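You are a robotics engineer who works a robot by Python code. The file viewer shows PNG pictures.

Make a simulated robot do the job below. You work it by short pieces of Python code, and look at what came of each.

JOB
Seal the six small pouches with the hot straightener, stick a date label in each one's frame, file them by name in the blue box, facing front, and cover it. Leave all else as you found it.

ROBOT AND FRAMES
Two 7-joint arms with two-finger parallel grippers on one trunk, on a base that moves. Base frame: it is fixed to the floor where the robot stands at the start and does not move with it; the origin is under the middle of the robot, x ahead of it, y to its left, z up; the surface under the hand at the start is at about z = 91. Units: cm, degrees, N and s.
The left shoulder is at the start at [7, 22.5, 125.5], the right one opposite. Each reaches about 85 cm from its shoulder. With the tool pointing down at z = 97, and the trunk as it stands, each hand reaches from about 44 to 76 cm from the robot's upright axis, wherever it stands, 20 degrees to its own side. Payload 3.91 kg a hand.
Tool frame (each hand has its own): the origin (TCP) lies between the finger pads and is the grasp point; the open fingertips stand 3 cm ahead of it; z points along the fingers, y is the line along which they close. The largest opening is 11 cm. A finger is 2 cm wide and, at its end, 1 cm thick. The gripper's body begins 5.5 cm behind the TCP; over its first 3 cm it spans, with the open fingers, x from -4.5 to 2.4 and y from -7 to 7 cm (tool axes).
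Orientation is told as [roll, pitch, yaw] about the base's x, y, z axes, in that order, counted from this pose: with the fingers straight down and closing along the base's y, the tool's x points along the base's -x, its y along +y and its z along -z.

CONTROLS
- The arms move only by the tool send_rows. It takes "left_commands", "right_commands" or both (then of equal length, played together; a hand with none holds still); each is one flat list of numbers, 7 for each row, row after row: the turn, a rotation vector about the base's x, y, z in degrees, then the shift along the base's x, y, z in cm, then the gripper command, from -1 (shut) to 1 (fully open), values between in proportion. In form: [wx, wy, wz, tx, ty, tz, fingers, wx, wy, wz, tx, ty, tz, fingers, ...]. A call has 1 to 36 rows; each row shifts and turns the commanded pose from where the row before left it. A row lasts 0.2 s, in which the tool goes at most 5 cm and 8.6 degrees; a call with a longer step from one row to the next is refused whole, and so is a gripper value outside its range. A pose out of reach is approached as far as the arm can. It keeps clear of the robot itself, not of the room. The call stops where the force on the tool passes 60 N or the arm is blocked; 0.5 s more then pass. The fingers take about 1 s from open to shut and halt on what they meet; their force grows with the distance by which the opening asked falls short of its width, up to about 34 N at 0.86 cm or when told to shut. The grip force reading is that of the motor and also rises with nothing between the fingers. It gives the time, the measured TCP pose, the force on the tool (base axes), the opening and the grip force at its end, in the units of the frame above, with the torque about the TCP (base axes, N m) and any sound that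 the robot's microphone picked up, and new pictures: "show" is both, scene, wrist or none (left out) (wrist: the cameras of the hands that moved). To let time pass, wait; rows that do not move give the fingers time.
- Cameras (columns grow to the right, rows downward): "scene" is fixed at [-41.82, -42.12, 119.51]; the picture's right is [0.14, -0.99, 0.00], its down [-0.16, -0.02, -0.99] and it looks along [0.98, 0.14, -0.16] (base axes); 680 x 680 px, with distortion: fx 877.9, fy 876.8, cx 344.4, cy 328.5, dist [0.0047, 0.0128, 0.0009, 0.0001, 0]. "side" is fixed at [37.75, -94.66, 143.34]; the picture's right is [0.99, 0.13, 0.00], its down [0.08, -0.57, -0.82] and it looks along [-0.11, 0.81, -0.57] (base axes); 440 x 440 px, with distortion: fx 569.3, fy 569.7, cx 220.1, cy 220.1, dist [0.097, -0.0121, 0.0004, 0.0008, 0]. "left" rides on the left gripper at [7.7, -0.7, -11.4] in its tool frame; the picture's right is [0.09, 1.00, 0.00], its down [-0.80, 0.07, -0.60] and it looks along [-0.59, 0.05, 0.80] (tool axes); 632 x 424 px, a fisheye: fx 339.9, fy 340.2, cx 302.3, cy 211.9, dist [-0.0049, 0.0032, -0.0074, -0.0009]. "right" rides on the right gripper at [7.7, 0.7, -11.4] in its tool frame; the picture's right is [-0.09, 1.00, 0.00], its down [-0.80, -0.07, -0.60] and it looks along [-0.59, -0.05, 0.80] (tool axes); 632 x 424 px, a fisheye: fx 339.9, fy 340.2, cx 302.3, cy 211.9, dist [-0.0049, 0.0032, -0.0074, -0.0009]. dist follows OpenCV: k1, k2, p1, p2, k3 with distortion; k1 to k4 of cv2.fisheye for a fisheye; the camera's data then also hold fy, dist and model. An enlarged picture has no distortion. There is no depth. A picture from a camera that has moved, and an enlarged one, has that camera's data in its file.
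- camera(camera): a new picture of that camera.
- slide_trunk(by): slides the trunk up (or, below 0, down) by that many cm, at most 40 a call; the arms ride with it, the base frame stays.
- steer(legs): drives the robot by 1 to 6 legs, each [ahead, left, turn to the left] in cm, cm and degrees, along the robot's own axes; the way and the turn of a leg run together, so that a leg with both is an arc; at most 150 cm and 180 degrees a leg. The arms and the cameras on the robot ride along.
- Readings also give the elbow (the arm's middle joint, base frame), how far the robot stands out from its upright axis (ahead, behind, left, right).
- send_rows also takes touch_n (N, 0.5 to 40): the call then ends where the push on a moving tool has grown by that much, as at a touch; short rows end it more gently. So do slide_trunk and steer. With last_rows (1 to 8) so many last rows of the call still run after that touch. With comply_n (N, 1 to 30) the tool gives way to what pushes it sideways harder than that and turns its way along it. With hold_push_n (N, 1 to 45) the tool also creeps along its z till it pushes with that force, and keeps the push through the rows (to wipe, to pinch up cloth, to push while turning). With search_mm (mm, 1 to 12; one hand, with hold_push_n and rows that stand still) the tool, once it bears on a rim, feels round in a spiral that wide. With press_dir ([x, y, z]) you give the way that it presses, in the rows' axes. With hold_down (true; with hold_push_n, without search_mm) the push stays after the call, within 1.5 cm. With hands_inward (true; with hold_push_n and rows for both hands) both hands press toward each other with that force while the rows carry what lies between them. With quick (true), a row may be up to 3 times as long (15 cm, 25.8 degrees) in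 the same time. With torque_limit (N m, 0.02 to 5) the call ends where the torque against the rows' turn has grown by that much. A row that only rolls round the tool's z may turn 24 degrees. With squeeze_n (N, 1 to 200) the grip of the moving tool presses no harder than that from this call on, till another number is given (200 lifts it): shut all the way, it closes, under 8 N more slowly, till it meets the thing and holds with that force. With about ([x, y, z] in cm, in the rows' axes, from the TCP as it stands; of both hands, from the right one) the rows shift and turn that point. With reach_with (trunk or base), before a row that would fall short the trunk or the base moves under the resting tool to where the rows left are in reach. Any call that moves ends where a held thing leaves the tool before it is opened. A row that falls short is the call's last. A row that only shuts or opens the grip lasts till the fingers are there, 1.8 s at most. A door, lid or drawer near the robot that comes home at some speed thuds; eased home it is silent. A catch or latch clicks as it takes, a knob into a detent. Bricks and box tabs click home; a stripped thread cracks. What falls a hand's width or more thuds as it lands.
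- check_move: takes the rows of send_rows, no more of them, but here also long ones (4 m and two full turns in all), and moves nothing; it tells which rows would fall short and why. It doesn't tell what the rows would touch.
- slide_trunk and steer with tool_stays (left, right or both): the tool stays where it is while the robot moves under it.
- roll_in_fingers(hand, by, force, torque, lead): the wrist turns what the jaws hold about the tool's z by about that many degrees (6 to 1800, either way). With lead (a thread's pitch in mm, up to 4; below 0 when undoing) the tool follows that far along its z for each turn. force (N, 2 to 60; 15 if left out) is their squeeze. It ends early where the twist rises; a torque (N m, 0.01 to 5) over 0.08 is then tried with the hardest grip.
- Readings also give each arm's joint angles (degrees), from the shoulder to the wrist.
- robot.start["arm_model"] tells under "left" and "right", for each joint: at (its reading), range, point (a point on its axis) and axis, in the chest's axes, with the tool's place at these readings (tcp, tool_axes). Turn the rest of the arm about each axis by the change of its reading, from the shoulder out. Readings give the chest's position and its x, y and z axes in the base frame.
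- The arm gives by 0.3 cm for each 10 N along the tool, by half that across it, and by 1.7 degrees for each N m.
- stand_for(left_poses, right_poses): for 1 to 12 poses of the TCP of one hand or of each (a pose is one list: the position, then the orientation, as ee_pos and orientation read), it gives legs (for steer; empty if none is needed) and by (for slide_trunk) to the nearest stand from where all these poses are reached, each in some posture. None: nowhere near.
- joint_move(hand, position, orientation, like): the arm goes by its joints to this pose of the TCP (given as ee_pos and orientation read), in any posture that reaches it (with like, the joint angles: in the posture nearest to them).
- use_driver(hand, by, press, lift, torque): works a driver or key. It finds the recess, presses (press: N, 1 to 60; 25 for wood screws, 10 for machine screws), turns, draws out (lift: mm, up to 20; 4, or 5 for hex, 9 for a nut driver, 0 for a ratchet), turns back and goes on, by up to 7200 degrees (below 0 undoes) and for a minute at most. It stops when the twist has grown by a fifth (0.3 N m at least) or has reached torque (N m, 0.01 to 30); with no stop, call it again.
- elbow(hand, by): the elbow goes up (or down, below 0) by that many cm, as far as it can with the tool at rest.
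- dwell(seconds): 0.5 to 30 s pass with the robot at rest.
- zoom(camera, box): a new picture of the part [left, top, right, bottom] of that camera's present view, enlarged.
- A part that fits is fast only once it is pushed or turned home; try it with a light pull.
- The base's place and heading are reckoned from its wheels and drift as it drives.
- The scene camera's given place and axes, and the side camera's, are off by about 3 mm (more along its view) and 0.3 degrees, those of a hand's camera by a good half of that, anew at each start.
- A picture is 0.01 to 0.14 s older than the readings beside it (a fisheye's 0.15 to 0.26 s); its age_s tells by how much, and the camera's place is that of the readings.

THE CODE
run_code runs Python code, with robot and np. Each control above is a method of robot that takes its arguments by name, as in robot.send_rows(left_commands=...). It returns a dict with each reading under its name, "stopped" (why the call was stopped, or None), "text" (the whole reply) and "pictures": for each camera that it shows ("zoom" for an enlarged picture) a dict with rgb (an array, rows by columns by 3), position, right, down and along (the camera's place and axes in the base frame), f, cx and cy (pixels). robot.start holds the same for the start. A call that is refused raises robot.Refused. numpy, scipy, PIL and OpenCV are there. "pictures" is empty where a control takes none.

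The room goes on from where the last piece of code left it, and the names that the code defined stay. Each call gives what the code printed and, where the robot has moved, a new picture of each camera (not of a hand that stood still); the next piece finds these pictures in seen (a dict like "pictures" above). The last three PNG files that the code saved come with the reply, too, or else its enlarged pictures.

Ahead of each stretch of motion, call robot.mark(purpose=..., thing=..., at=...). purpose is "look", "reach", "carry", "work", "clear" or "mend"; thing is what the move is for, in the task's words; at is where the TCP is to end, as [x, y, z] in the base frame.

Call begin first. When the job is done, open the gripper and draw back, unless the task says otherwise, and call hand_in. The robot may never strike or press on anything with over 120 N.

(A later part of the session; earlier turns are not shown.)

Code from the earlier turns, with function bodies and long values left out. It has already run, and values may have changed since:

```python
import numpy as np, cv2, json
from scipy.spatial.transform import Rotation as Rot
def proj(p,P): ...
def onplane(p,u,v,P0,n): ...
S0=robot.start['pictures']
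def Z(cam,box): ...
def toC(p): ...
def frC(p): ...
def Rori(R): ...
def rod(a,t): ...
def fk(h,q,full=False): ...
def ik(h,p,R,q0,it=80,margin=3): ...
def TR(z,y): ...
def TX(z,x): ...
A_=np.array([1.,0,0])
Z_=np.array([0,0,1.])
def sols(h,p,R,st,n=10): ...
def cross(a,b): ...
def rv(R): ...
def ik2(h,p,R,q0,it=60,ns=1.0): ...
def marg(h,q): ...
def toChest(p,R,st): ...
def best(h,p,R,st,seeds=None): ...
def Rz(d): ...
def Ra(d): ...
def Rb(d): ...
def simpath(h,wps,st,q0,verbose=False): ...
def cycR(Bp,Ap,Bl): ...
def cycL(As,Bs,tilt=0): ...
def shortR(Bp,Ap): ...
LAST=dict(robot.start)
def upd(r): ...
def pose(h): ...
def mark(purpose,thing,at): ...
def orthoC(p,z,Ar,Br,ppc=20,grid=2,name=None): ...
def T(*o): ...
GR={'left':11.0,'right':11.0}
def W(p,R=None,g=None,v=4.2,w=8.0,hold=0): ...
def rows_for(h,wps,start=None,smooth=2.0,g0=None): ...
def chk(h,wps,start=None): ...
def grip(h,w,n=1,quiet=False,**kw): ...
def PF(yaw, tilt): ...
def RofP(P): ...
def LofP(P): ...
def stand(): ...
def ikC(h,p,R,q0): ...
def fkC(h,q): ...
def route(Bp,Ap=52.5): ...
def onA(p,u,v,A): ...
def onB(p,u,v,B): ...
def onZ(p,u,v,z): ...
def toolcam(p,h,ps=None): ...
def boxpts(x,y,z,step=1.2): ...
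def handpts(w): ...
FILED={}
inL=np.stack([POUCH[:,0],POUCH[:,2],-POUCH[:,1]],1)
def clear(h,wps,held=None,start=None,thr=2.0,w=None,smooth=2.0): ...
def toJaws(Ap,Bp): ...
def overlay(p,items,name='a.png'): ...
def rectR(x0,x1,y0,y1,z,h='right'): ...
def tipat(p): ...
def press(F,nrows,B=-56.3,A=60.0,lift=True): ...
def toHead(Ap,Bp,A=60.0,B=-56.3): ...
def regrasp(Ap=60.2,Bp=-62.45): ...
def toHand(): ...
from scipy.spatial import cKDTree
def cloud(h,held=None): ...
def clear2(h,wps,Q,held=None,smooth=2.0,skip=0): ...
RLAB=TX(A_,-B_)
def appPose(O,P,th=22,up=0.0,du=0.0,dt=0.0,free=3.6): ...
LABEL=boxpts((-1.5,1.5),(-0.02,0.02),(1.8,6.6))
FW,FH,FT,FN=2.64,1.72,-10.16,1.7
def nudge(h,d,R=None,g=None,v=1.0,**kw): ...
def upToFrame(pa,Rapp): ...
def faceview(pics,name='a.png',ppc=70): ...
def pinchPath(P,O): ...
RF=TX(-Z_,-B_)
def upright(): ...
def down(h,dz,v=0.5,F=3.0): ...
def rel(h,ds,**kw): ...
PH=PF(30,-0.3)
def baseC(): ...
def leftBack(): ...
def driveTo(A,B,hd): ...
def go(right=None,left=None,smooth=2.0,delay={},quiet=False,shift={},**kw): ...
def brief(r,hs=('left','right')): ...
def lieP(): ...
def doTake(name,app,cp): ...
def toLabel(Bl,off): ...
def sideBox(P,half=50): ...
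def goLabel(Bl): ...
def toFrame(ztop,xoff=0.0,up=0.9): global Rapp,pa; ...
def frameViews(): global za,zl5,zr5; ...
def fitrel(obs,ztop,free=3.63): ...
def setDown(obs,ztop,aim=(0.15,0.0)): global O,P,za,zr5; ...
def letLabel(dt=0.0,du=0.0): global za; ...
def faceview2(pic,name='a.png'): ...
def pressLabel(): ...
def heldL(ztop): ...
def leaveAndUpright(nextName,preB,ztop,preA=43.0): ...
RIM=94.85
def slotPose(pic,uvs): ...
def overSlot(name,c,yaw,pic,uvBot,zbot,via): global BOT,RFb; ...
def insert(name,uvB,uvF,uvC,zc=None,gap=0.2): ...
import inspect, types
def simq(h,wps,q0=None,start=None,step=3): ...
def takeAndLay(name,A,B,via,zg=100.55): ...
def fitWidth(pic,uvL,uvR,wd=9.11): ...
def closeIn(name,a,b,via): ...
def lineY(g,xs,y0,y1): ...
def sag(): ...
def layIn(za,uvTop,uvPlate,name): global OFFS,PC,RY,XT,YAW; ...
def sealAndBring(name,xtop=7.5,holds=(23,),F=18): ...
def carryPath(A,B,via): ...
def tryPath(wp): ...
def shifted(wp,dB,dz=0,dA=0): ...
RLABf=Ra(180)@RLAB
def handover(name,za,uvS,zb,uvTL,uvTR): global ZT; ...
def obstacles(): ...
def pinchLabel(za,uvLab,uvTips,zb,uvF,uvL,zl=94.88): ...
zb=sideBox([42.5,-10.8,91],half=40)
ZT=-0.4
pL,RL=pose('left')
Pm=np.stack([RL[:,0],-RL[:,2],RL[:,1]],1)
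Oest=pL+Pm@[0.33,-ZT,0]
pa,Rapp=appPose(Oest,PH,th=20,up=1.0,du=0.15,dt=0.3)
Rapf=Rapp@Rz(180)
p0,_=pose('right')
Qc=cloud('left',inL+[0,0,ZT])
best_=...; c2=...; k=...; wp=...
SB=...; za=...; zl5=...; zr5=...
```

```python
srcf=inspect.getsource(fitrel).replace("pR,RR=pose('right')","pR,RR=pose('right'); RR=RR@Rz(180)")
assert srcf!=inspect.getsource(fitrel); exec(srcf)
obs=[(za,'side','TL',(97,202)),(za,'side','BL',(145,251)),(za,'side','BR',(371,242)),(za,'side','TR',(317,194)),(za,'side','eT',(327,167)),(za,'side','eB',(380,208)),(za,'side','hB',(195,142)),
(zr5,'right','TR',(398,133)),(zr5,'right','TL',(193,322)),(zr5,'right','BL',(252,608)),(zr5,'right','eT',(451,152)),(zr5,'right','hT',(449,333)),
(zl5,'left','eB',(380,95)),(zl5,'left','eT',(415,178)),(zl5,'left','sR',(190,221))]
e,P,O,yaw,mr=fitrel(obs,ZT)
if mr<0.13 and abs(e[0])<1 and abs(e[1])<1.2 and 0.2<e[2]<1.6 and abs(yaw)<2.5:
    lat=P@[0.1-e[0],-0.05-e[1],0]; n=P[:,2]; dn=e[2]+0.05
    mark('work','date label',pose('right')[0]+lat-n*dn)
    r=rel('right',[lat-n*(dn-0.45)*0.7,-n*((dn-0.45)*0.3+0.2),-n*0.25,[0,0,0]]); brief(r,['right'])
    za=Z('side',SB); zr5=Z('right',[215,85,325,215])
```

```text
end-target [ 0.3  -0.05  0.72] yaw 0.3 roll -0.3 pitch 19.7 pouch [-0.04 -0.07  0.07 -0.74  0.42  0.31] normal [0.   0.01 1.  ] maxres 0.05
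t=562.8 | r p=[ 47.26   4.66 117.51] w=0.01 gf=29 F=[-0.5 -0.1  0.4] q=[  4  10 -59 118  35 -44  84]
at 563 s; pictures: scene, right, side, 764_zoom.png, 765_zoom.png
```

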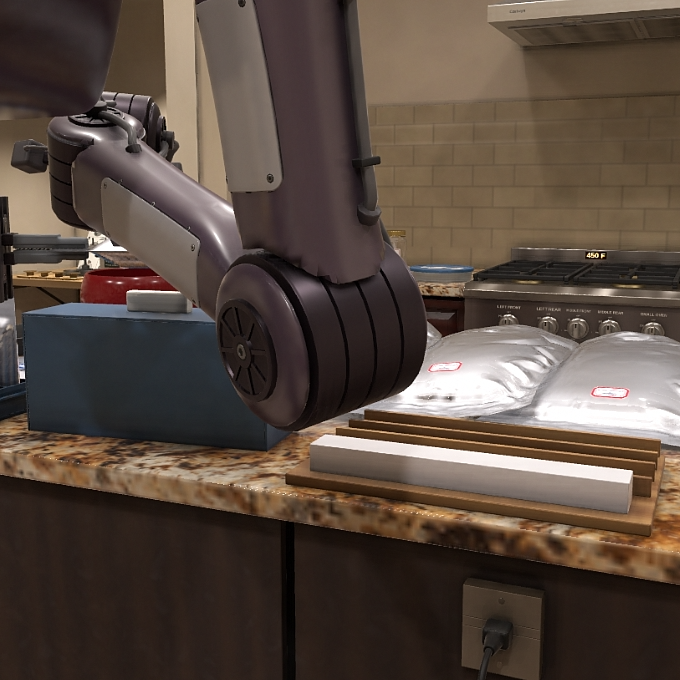

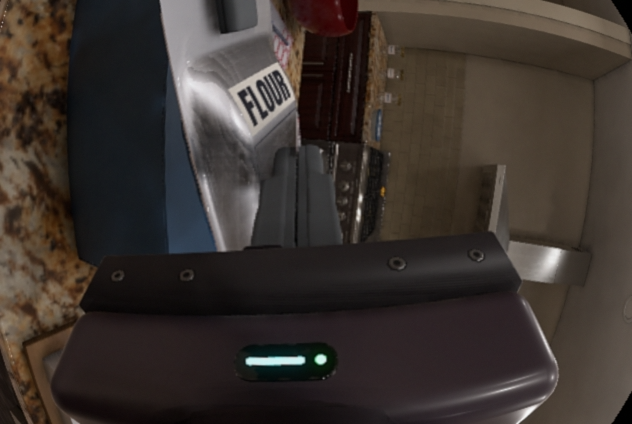

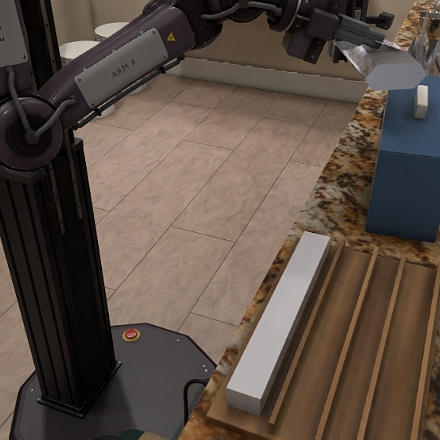

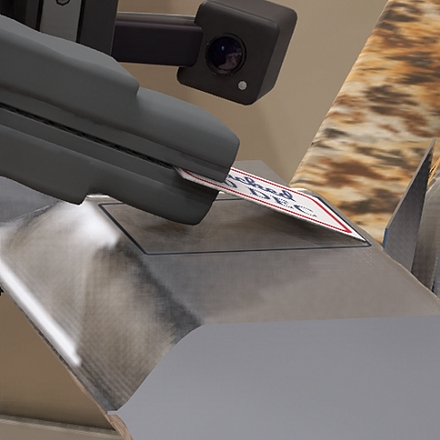

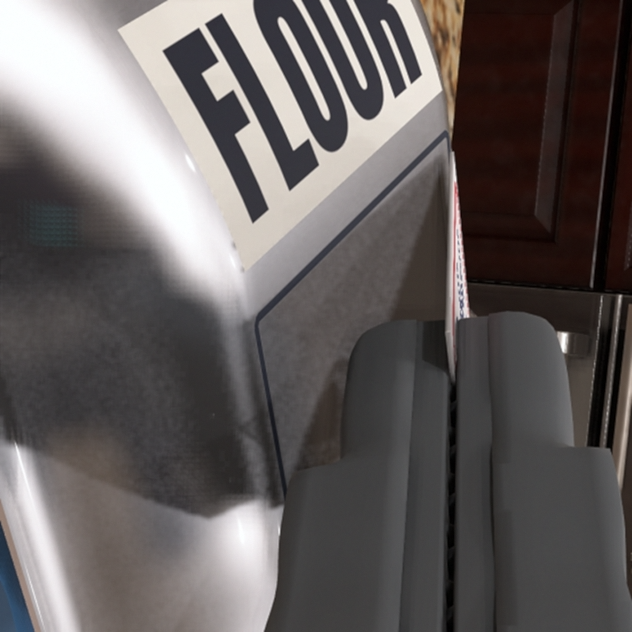

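```python
mark('clear','date label',pose('right')[0]+P@[-1.7,0,0.1])
GR['right']=0.6; rel('right',[P@[0,0,0.06],P@[0,0,0.06],[0,0,0]]+[P@[-0.42,0,0]]*4+[[0,0,0]]*2)
za=Z('side',SB); faceview2(za)
```

```text
at 565 s; pictures: scene, right, side, a.png
```

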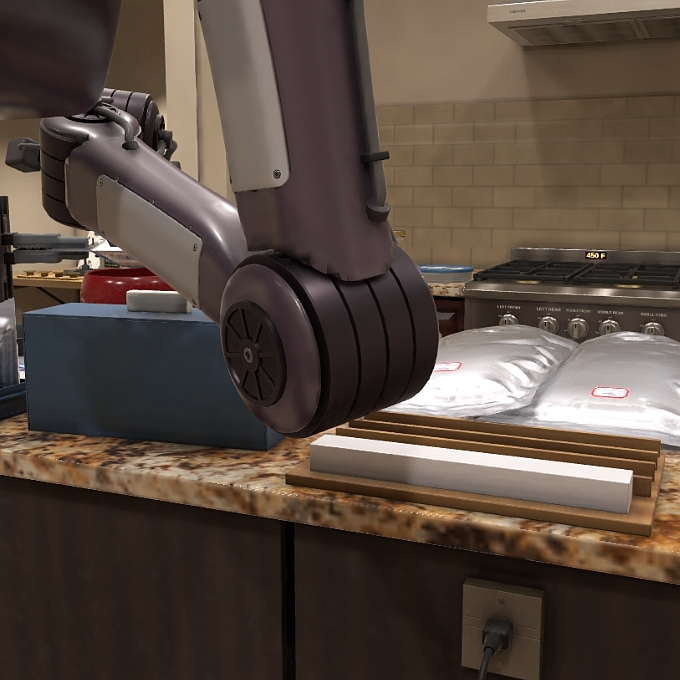

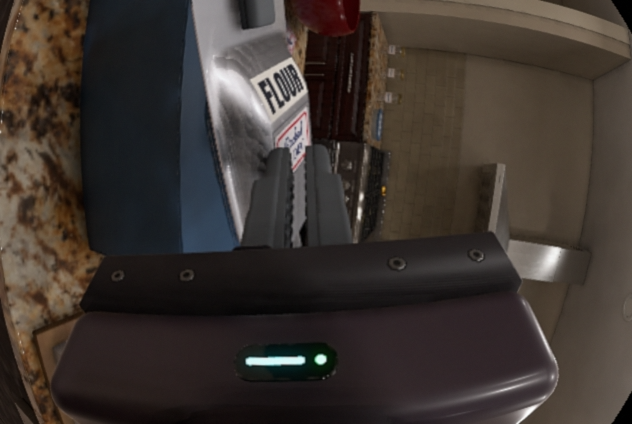

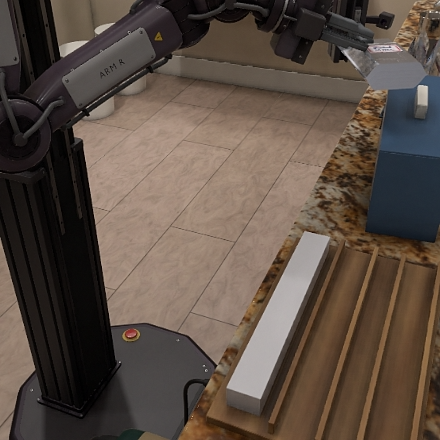

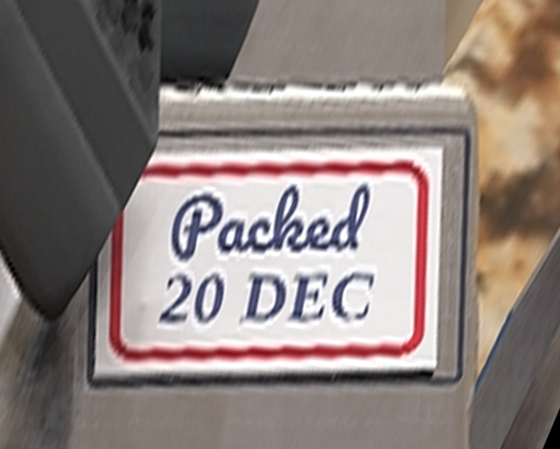

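```python
Fc=O+P@[0,FT,-0.15]; Rp=TX(P[:,0],P[:,1]); p0,R0r=pose('right')
w=[W(p0+P@[-3.2,0,0.1],R0r,g=GR['right'],v=2),W(Fc+P@[-9.5,0,0.6],Rot.from_rotvec(0.7*rv(Rp@R0r.T)).as_matrix()@R0r,g=6.0,v=1.3,w=4.5),W(Fc+P@[-8.8,0,0],Rp,v=0.5),W(Fc+P@[-1.0,0,0],Rp,v=2.5)]
k=chk('right',w); print(k,clear('right',w,thr=3),clear2('right',w,cloud('left')))
if 'every' in k:
    mark('reach','date label',w[-1]['p']); go(right=w,smooth=1,quiet=True)
    mark('work','date label',w[-1]['p']); grip('right',0,squeeze_n=20,quiet=True); r=grip('right',0,n=4); brief(r,['left'])
    mark('clear','date label',w[-1]['p']+Rp@[0,0,-8.5]); grip('right',6.0,squeeze_n=200,quiet=True)
    za=Z('side',SB); faceview2(za)
```

```text
every row is in reach (12, {('fing', 'knob'): (2.9, 11)}) [6.2, 6.8, 7.4, 8.0, 7.9, 7.8, 7.7, 7.1, 6.3, 6.0, 6.1, 6.0]
t=570.6 | r p=[ 49.64   5.81 113.47] w=3.79 gf=19 F=[-1.3 -0.6  0.1] q=[  6  12 -62 102  33  -9  96]
t=570.6 | l p=[ 45.59  14.6  113.48] w=0.08 gf=34 F=[ 2.  -0.5 -0.9] q=[  66   77 -122  108   38   37  -24]
at 572 s; pictures: scene, right, side, a.png
```

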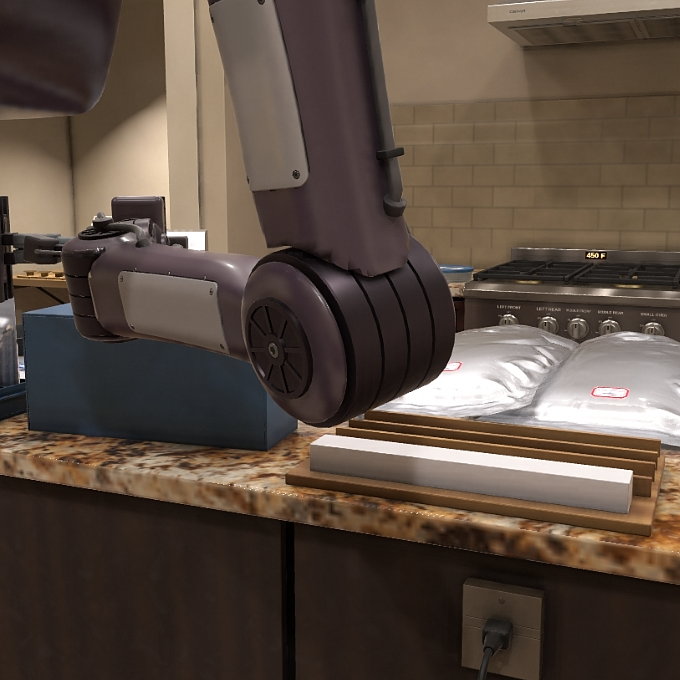

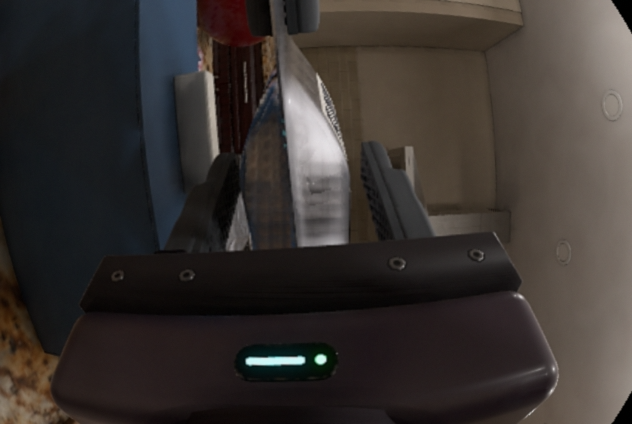

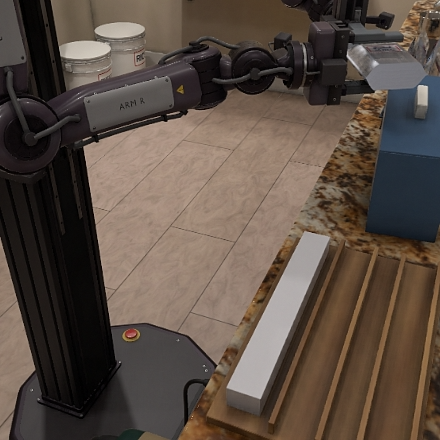

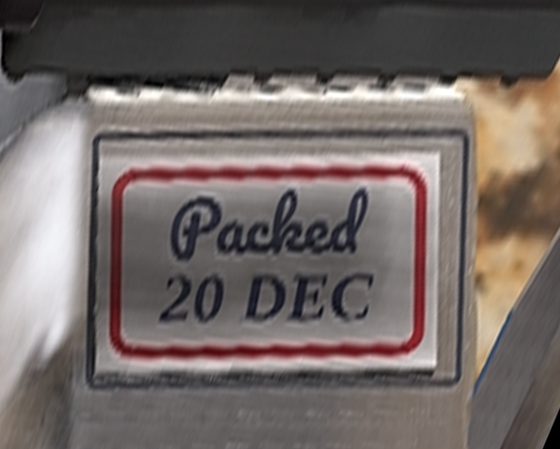

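```python
def obstacles():
    o=dict(counter=((43,120),(-100,120),(60,91)),bar=((46.3,50.4),(-45.5,-14.2),(91,94.9)),rack=((45,67),(-47,-12.2),(91,92)),
      cover=((52.2,63.9),(-5.6,5),(91,105.2)),coverM=((51,62.6),(5,15),(91,105.2)),coverL=((49.8,61.4),(15,26.8),(91,105.2)),knob=((55,59),(6,14.5),(105,107.3)),box=((49,59.7),(30,61.5),(91,94.9)))
    for k,(a,b) in FILED.items(): o[k]=((a-1.9,a+1.9),(b-4.6,b+4.6),(91,103.5)); o[k+'top']=((a-0.2,a+0.2),(b-4.6,b+4.6),(91,107.8))
    return o
p0,Rp=pose('right'); ROB=Rz(58)@RLABf
wr=[W(p0+Rp@[0,0,-8.5],Rp,v=3.5),W([39.5,-2,104],ROB,g=0)]
wl=[W([45,15,118],LofP(PF(20,30))),W([44.5,15,121],LofP(PF(-15,55))),W([44.5,16,121],LofP(PF(-55,75))),W([45,17,117.5],RF)]
print(chk('right',wr),chk('left',wl),clear('right',wr),clear('left',wl,heldL(ZT),w=0.1,thr=3)); print(simq('right',wr),simq('left',wl)[-1])
def pathClouds(h,wps,held=None,delay=0):
    rows,_=rows_for(h,wps); p,R=pose(h); out=[]
    for r in [None]*delay+list(rows):
        g=GR[h]
        if r is not None: p=p+toC(r[3:6]); R=Rot.from_rotvec(toC(np.radians(r[:3]))).as_matrix()@R; g=(r[6]+1)*5.5
        out.append(p+np.vstack(list(handpts(max(g,0.1)).values())+([held] if held is not None else []))@R.T)
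    return out
a_=pathClouds('right',wr); b_=pathClouds('left',wl,heldL(ZT),4)
print([round(float(cKDTree(a_[min(i,len(a_)-1)]).query(b_[min(i,len(b_)-1)])[0].min()),1) for i in range(max(len(a_),len(b_)))])
# left hand at the cover, base 23.3 further left
RK=Rz(7)@RF
wc=[W([52,46,118],RF),W([57,12,116],RK),W([57.3,10.5,108.4],RK),W([57.3,10.5,126.5],RK),W([54.1,46,126.5],RF),W([54.1,46,111],RF)]
for dB in (23.3,20,26):
    ws=wl+shifted(wc,dB); print(dB,chk('left',ws)[:200],[o[0] for o in simq('left',ws)[-5:]])
```

```text
every row is in reach every row is in reach (8, {}) (22, {('held', 'coverM'): (3.0, 6)})
[([-4, 23, -66, 115, 39, -6, 92], np.float64(0.0)), ([3, 41, -64, 104, 12, 18, 114], np.float64(0.0))] ([122, 47, -126, 116, -71, 14, -117], np.float64(0.0))
[1.3, 1.3, 1.6, 2.1, 4.2, 6.4, 7.4, 7.0, 5.7, 4.6, 4.1, 4.0, 4.7, 5.2, 5.6, 6.0, 6.3, 6.9, 7.8, 8.9, 9.7, 10.3, 11.0, 11.6, 12.0, 12.2]
23.3 every row is in reach [[108, -13, -125, 58, -65, 35, -101], [96, -17, -125, 46, -65, 29, -105], [123, -18, -132, 57, -61, 54, -97], [132, 38, -134, 91, -75, 31, -136], [107, 43, -125, 89, -67, 13, -136]]
20 every row is in reach [[109, -6, -124, 65, -64, 32, -101], [97, -10, -123, 55, -65, 25, -106], [124, -11, -129, 63, -63, 50, -100], [133, 41, -135, 89, -76, 30, -142], [107, 46, -125, 87, -68, 13, -141]]
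26 left hand would fall short: row 7, 8 (row 7: the arm would meet the robot's body; short by 2.5 cm and 0.0 degrees; another posture of the arm reaches the last pose; with reach_with the robot looks for [[107, -18, -127, 52, -64, 39, -100], [92, -22, -122, 38, -69, 27, -109], [124, -22, -135, 54, -55, 58, -92], [132, 35, -133, 92, -73, 32, -132], [107, 40, -125, 90, -67, 13, -132]]
at 572 s; pictures: scene, side
```

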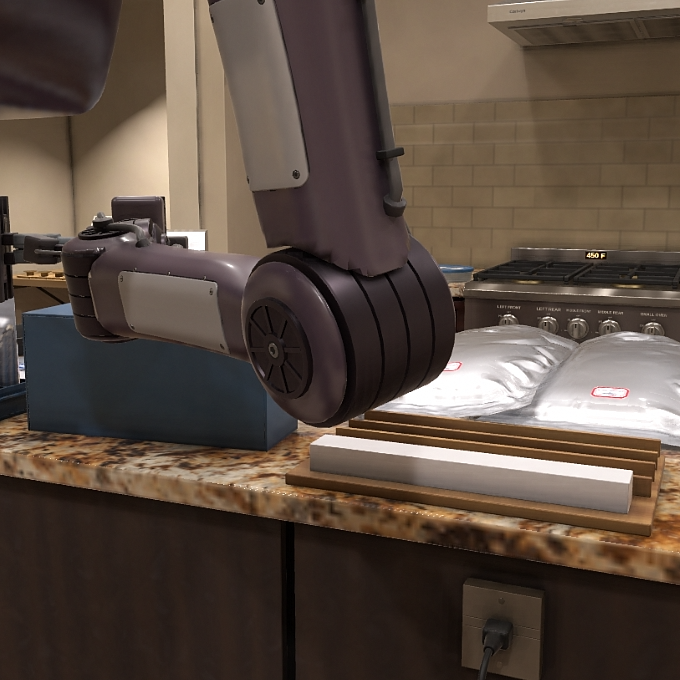

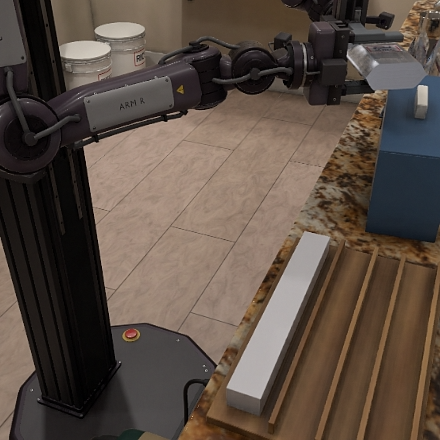

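```python
wr=[W(p0+Rp@[0,0,-8.8],Rp,v=3.5),W([39.5,-0.8,104],ROB,g=0)]
a_=pathClouds('right',wr); b_=pathClouds('left',wl,heldL(ZT),5)
dm=[round(float(cKDTree(a_[min(i,len(a_)-1)]).query(b_[min(i,len(b_)-1)])[0].min()),1) for i in range(max(len(a_),len(b_)))]; print(dm)
if 'every' in chk('right',wr) and min(dm[5:])>2.8:
    mark('carry','FLOUR pouch',[45,17,117.5]); go(right=wr,left=wl,delay={'left':5})
    mark('carry','FLOUR pouch',[45,36,117.5]); driveTo(2.4,12.6,0.6)
    zb1=Z('left',[140,0,330,250])
```

```text
[1.3, 1.4, 1.3, 2.3, 3.0, 4.8, 6.7, 7.4, 6.9, 5.6, 4.3, 3.6, 3.4, 3.9, 4.5, 4.7, 5.0, 5.3, 5.8, 6.7, 7.7, 8.6, 9.2, 9.8, 10.5, 10.9, 11.1]
t=578.1 | r p=[ 39.55  -1.18 104.04] w=0.00 gf=26 F=[-0.8  0.2  0.4] q=[  5  40 -67 103  14  17 114] | l p=[ 44.98  16.95 117.59] w=0.08 gf=34 F=[-0.8 -0.1 -1.1] q=[ 125   47 -129  117  -69   15 -117]
stop None base (array([ 2.21, 13.14]), 0.1999999999999993)
at 581 s; pictures: scene, right, left, side, 787_zoom.png
```

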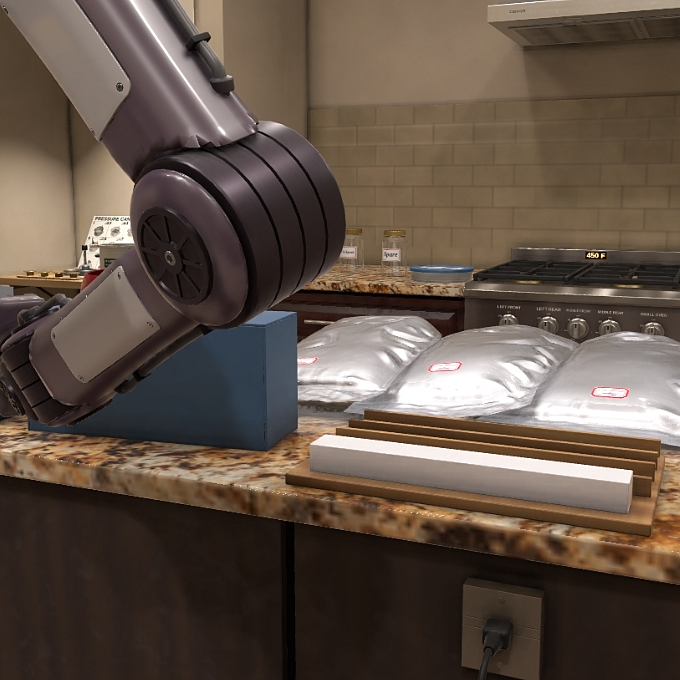

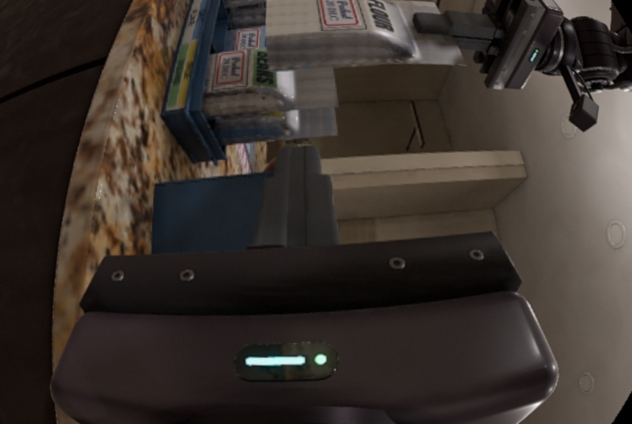

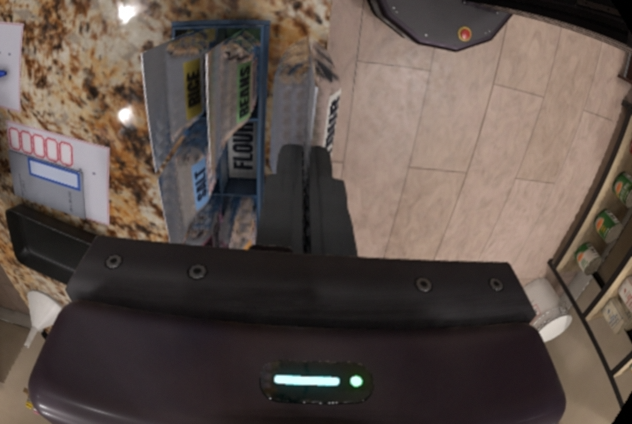

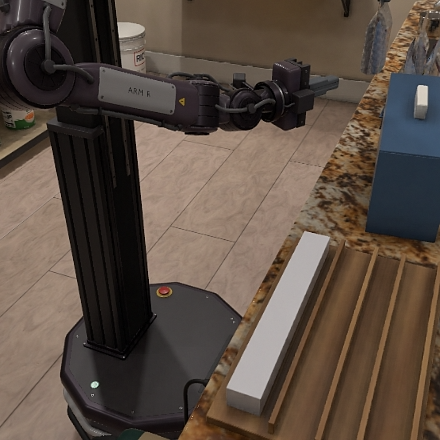

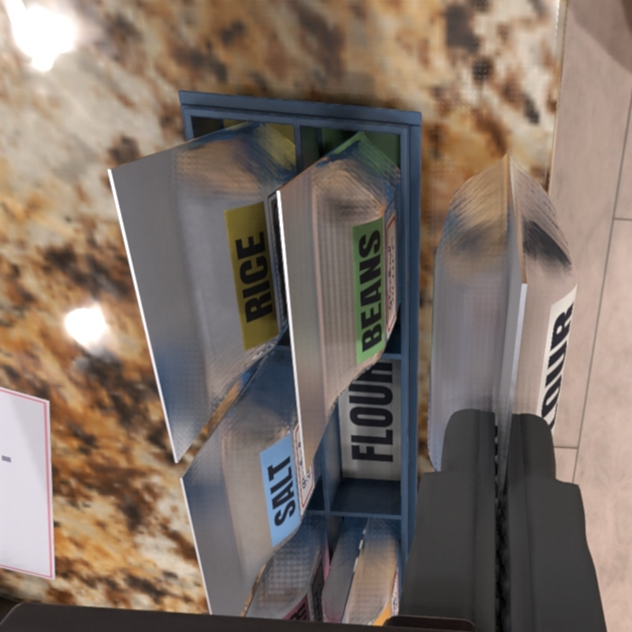

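```python
fr,fl,bl,f0=[onZ(zb1,*uv,RIM) for uv in ((400,360),(401,515),(331,511),(400,135))]; print(fr,fl,bl,f0,'BEANS top',onZ(zb1,305,497,107.8),onZ(zb1,278,192,107.8),'OATS',onZ(zb1,367,519,RIM),'SALT top',onZ(zb1,182,478,107.8))
ZB0=zb1; print('ledge corners',[onZ(zb1,*uv,93.65).round(2) for uv in ((180,91),(421,113))],'lip',[onZ(zb1,*uv,RIM).round(2) for uv in ((186,107),(410,126))])
c=np.array([(fr[0]+fl[0])/2+(bl[0]-fl[0])/2,(fr[1]+fl[1])/2,RIM]); yaw=np.degrees(np.arctan2(-(fl[0]-f0[0]),fl[1]-f0[1])); print(c,yaw)
FILED.update(BEANS=(c[0],c[1]-9.95),OATS=(c[0],c[1]+9.95),SALT=(c[0]+4.4,c[1]),RICE=(c[0]+4.4,c[1]-9.95),SUGAR=(c[0]+4.4,c[1]+9.95))
if overSlot('FLOUR',c,np.clip(yaw,-1.2,0.5),zb1,(507,155),16.1,[[-7.3,-0.6,4.0],[-5.3,0,3.0],[-0.2,0,1.4]]):
    zb1=Z('left',[245,0,375,150])
```

```text
[49.29 41.54 94.85] [49.29 51.14 94.85] [53.43 51.14 94.85] [49.22 31.56 94.85] BEANS top [ 51.39  41.8  107.8 ] [ 51.25  31.8  107.8 ] OATS [51.32 51.57 94.85] SALT top [ 55.68  41.3  107.8 ]
ledge corners [array([58.7 , 30.75, 93.65]), array([48.42, 30.79, 93.65])] lip [array([58.12, 31.2 , 94.85]), array([48.79, 31.2 , 94.85])]
[51.36 46.34 94.85] -0.22516757847232807
slot [51.36 46.34 94.85] yaw -0.2 bot [-0.19  0.03 16.1 ] tg [ 51.38  46.15 111.65]
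every row is in reach (9, {('held', 'BEANS'): (0.6, 8), ('held', 'OATS'): (0.9, 4), ('held', 'BEANStop'): (0.6, 8), ('held', 'SALT'): (0.8, 8), ('held', 'OATStop'): (0.9, 5), ('held', 'box'): (0.6, 6)})
t=582.9 | l p=[ 51.41  46.27 111.61] w=0.08 gf=34 F=[ 0.4 -0.9 -0.6] q=[ 113   53 -130   96  -67   11 -140]
at 583 s; pictures: scene, left, side, 791_zoom.png
```

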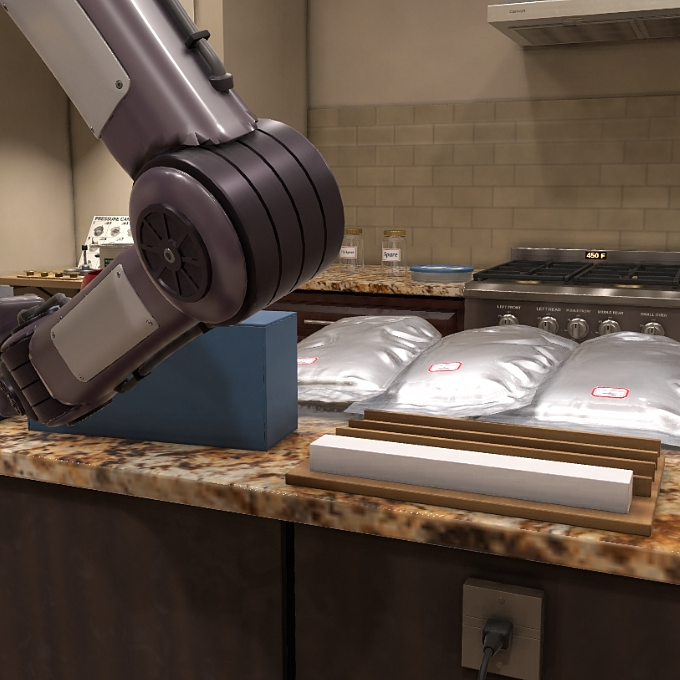

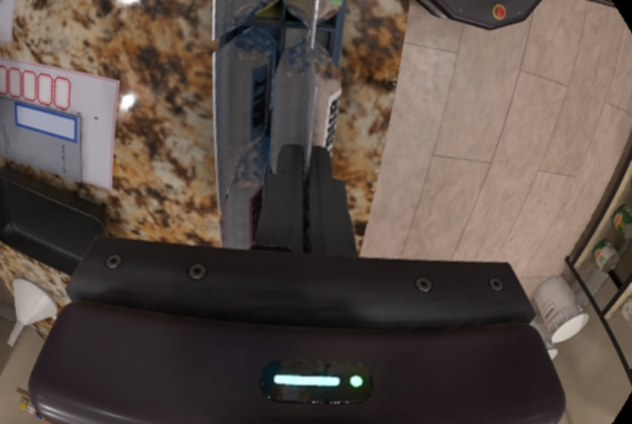

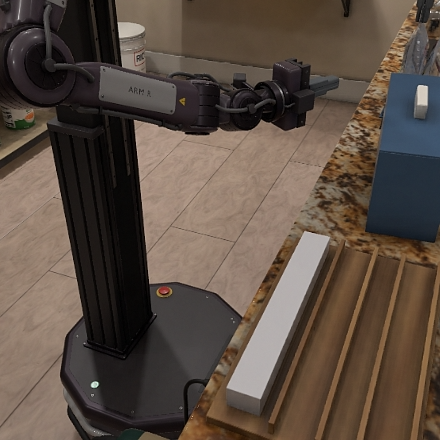

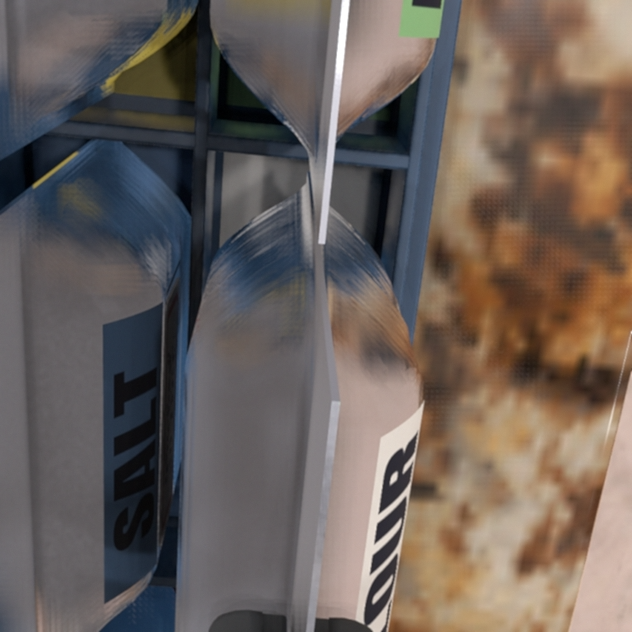

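```python
ok=insert('FLOUR',(208,149),(407,168),(308,176),gap=0.24); print(ok,pose('left')[0][2]-BOT[2]); zb1=Z('left',[245,0,375,150]); z2=Z('right',[150,0,350,170])
```

```text
ends [53.47 41.29 94.85] [49.24 41.29 94.85] corner [51.34 41.54 95.51] shift [ 0.01 -0.01  0.  ]
t=586.0 STOP stopped in row 9 (left hand): the force on the tool changed by as much | l p=[ 51.29  46.21 107.09] w=0.08 gf=34 F=[ 1.1 -1.   0.9] q=[ 105   52 -128   93  -64    8 -141]
True 90.99000000000001
at 586 s; pictures: scene, left, side, 795_zoom.png, 796_zoom.png
```

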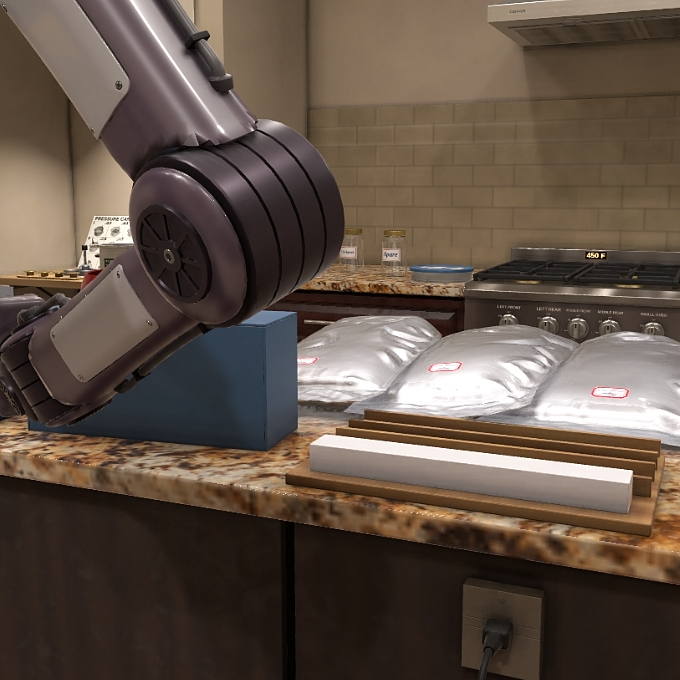

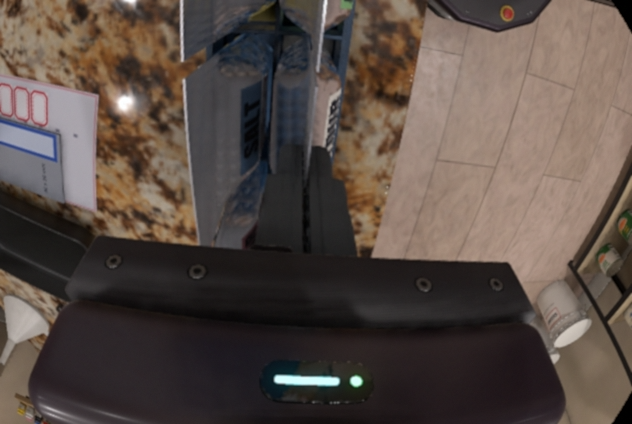

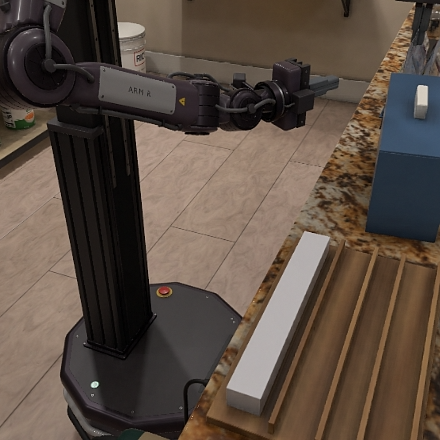

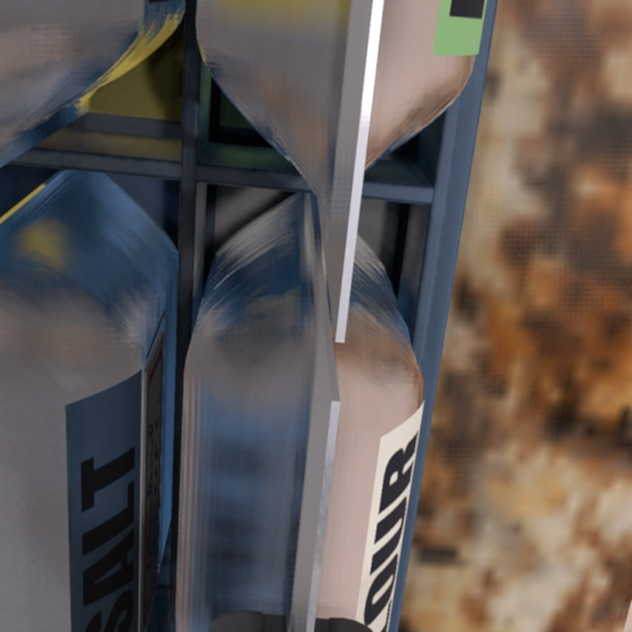

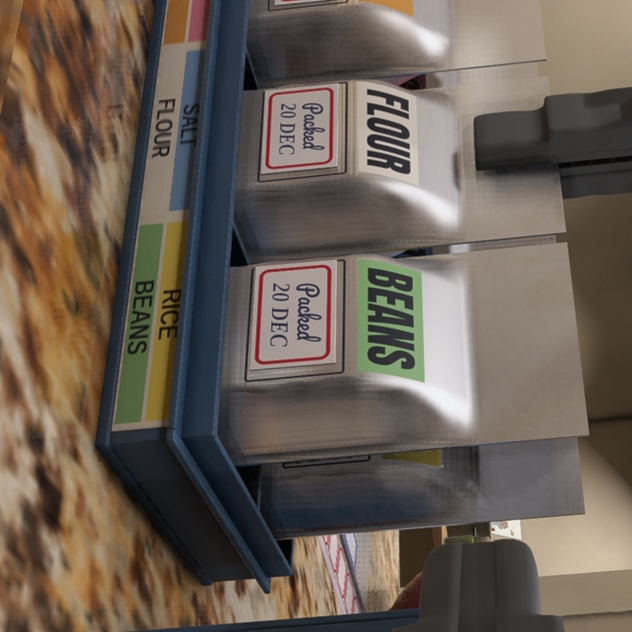

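```python
FILED['FLOUR']=(51.35,46.3)
p0,Rl=pose('left')
wl=[W(p0+[0,0,6.0],Rl,g=2.6,v=3),W([54.5,30,116.5],Rz(3)@RF,g=4.6),W([56.8,10.8,114.5],RK,hold=2)]
k=chk('left',wl+[W([56.8,10.8,108.3])]); print(k,clear('left',wl[1:],start=(wl[0]['p'],Rl),thr=2),min(clear2('left',wl,cloud('right'))))
if 'every' in k:
    mark('clear','FLOUR pouch',wl[0]['p']); grip('left',2.6)
    mark('reach','cover',[56.8,10.8,108.3]); go(left=wl)
    za=Z('left',[160,0,460,260])
```

```text
every row is in reach (13, {}) 12.7
t=586.8 | l p=[ 51.33  46.25 107.09] w=2.58 gf=0 F=[-0.3 -0.1  0.4] q=[ 105   52 -128   92  -64    8 -141]
t=590.6 | l p=[ 56.98  11.1  114.66] w=4.56 gf=0 F=[0.1 0.9 0. ] q=[ 103   -2 -115   64  -72   22 -106]
at 591 s; pictures: scene, left, side, 801_zoom.png
```

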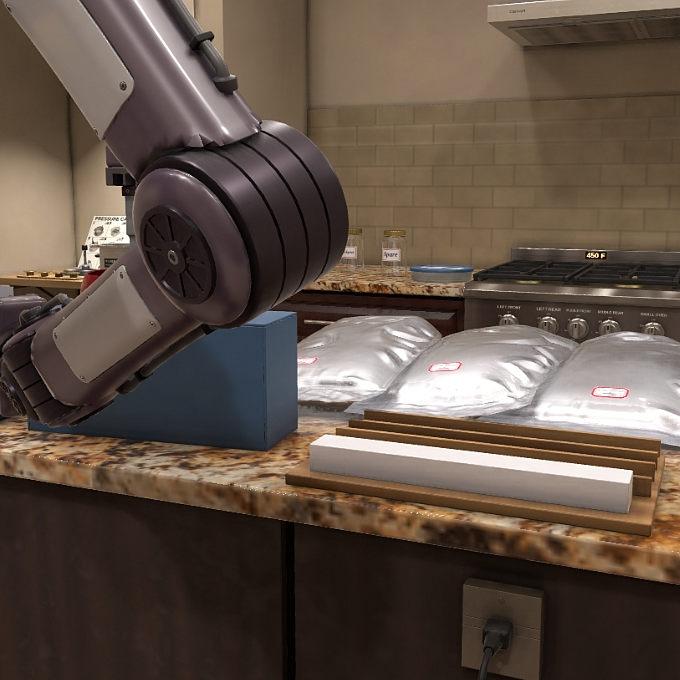

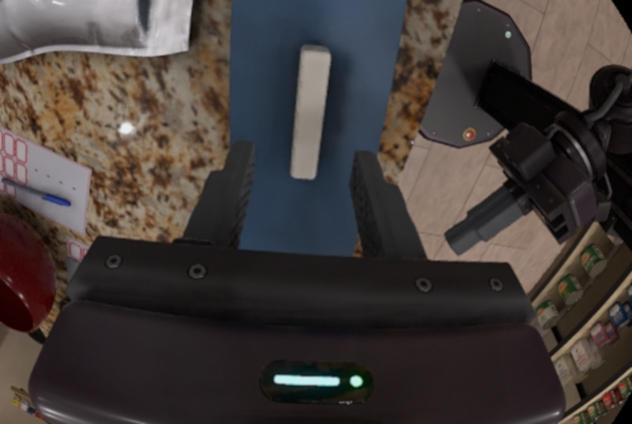

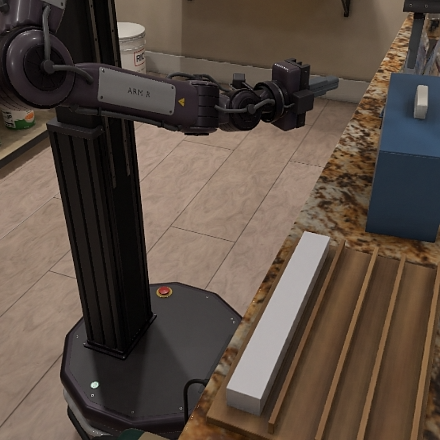

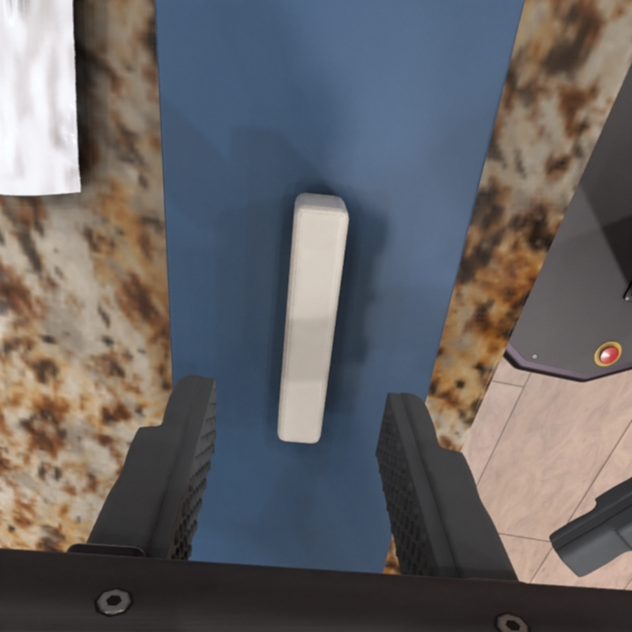

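```python
z1=Z('left',[120,0,540,2]); z2=Z('side',[350,60,440,240]); z3=Z('right',[140,120,340,300])
for zt in (105.1,105.4):
    bk=[onZ(za,*uv,zt) for uv in ((155,0),(172,385))]; fr=[onZ(za,*uv,zt) for uv in ((524,0),(426,400))]
    print(zt,bk,fr,[np.degrees(np.arctan2(-(l[1][0]-l[0][0]),l[1][1]-l[0][1])).round(2) for l in (bk,fr)])
print('knob',[onZ(za,*uv,107.2).round(2) for uv in ((294,207),(349,211),(319,443),(278,440))],'base',[onZ(za,*uv,105.1).round(2) for uv in ((298,193),(343,197))])
```

```text
105.1 [array([ 62.82,   2.68, 105.1 ]), array([ 61.4 ,  14.32, 105.1 ])] [array([ 52.73,   0.52, 105.1 ]), array([ 51.18,  12.82, 105.1 ])] [np.float64(6.93), np.float64(7.16)]
105.4 [array([ 62.76,   2.69, 105.4 ]), array([ 61.36,  14.17, 105.4 ])] [array([ 52.81,   0.56, 105.4 ]), array([ 51.29,  12.69, 105.4 ])] [np.float64(6.93), np.float64(7.16)]
knob [array([ 58.01,   6.63, 107.2 ]), array([ 56.36,   6.39, 107.2 ]), array([ 55.35,  14.51, 107.2 ]), array([ 56.93,  14.71, 107.2 ])] base [array([ 57.9 ,   6.54, 105.1 ]), array([ 56.41,   6.34, 105.1 ])]
at 591 s; pictures: 803_zoom.png, 804_zoom.png, 805_zoom.png
```

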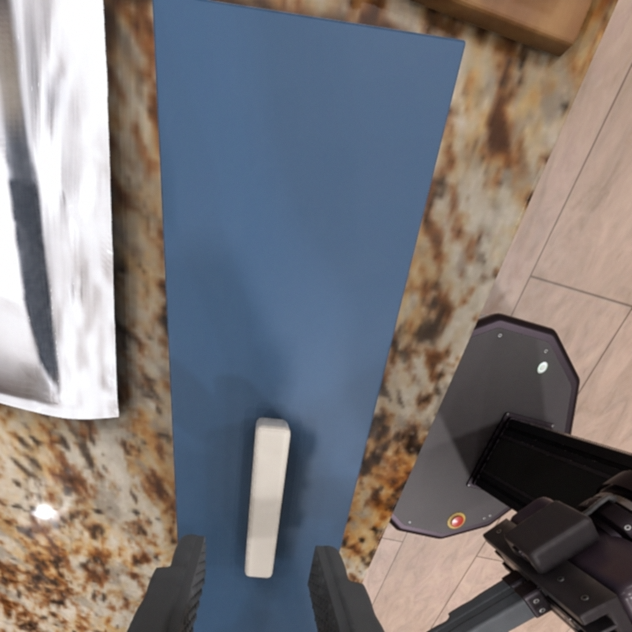

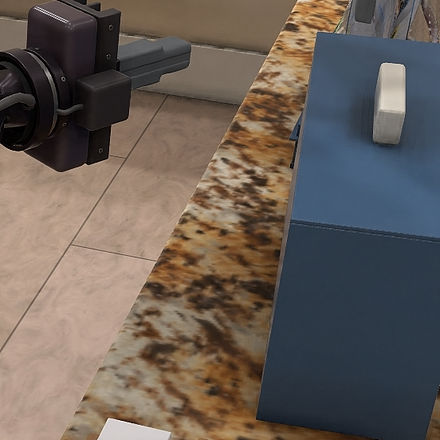

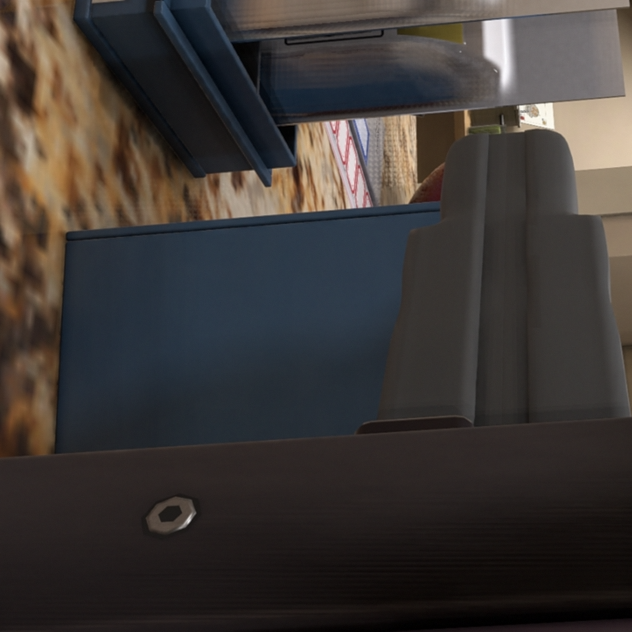

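```python
fc=onZ(z1,465,41,105.1); kc=np.array([56.66,10.56,105.1]); print('front-right top',fc,'in cover axes',Rz(-7.05)@(fc-kc))
print('side: top FR',onZ(z2,291,220,105.1),'foot FR',onZ(z2,257,418,91),'top FL',onZ(z2,317,33,105.1),'tri',T((z1,465,41),(z2,291,220)))
RK=Rz(7.05)@RF
wl=[W([56.66,10.56,110.5],RK,g=3.6,v=2.5),W([56.66,10.56,108.4],RK,v=1.3,hold=1)]
mark('reach','cover',wl[-1]['p']); go(left=wl,smooth=1.5)
if np.abs(pose('left')[0]-wl[-1]['p']).max()<0.45:
    mark('work','cover',wl[-1]['p']); grip('left',0,squeeze_n=30)
    za=Z('left',[120,0,540,2]); zb=Z('left',[200,0,420,250])
```

```text
front-right top [ 53.51  -5.81 105.1 ] in cover axes [ -5.13 -15.86   0.  ]
side: top FR [ 54.07  -6.66 105.1 ] foot FR [54.15 -6.55 91.  ] top FL [ 50.74  23.88 105.1 ] tri (array([ 53.73,  -5.92, 104.79]), [0.28, 0.28])
t=592.0 | l p=[ 56.63  10.38 108.24] w=3.59 gf=0 F=[0.7 0.2 0.8] q=[  96   -5 -118   60  -67   19 -106]
t=593.2 | l p=[ 56.67  10.36 108.27] w=1.55 gf=28 F=[ 1.5 -0.   2.2] q=[  96   -4 -118   61  -67   19 -106]
at 593 s; pictures: scene, left, side, 808_zoom.png, 809_zoom.png
```

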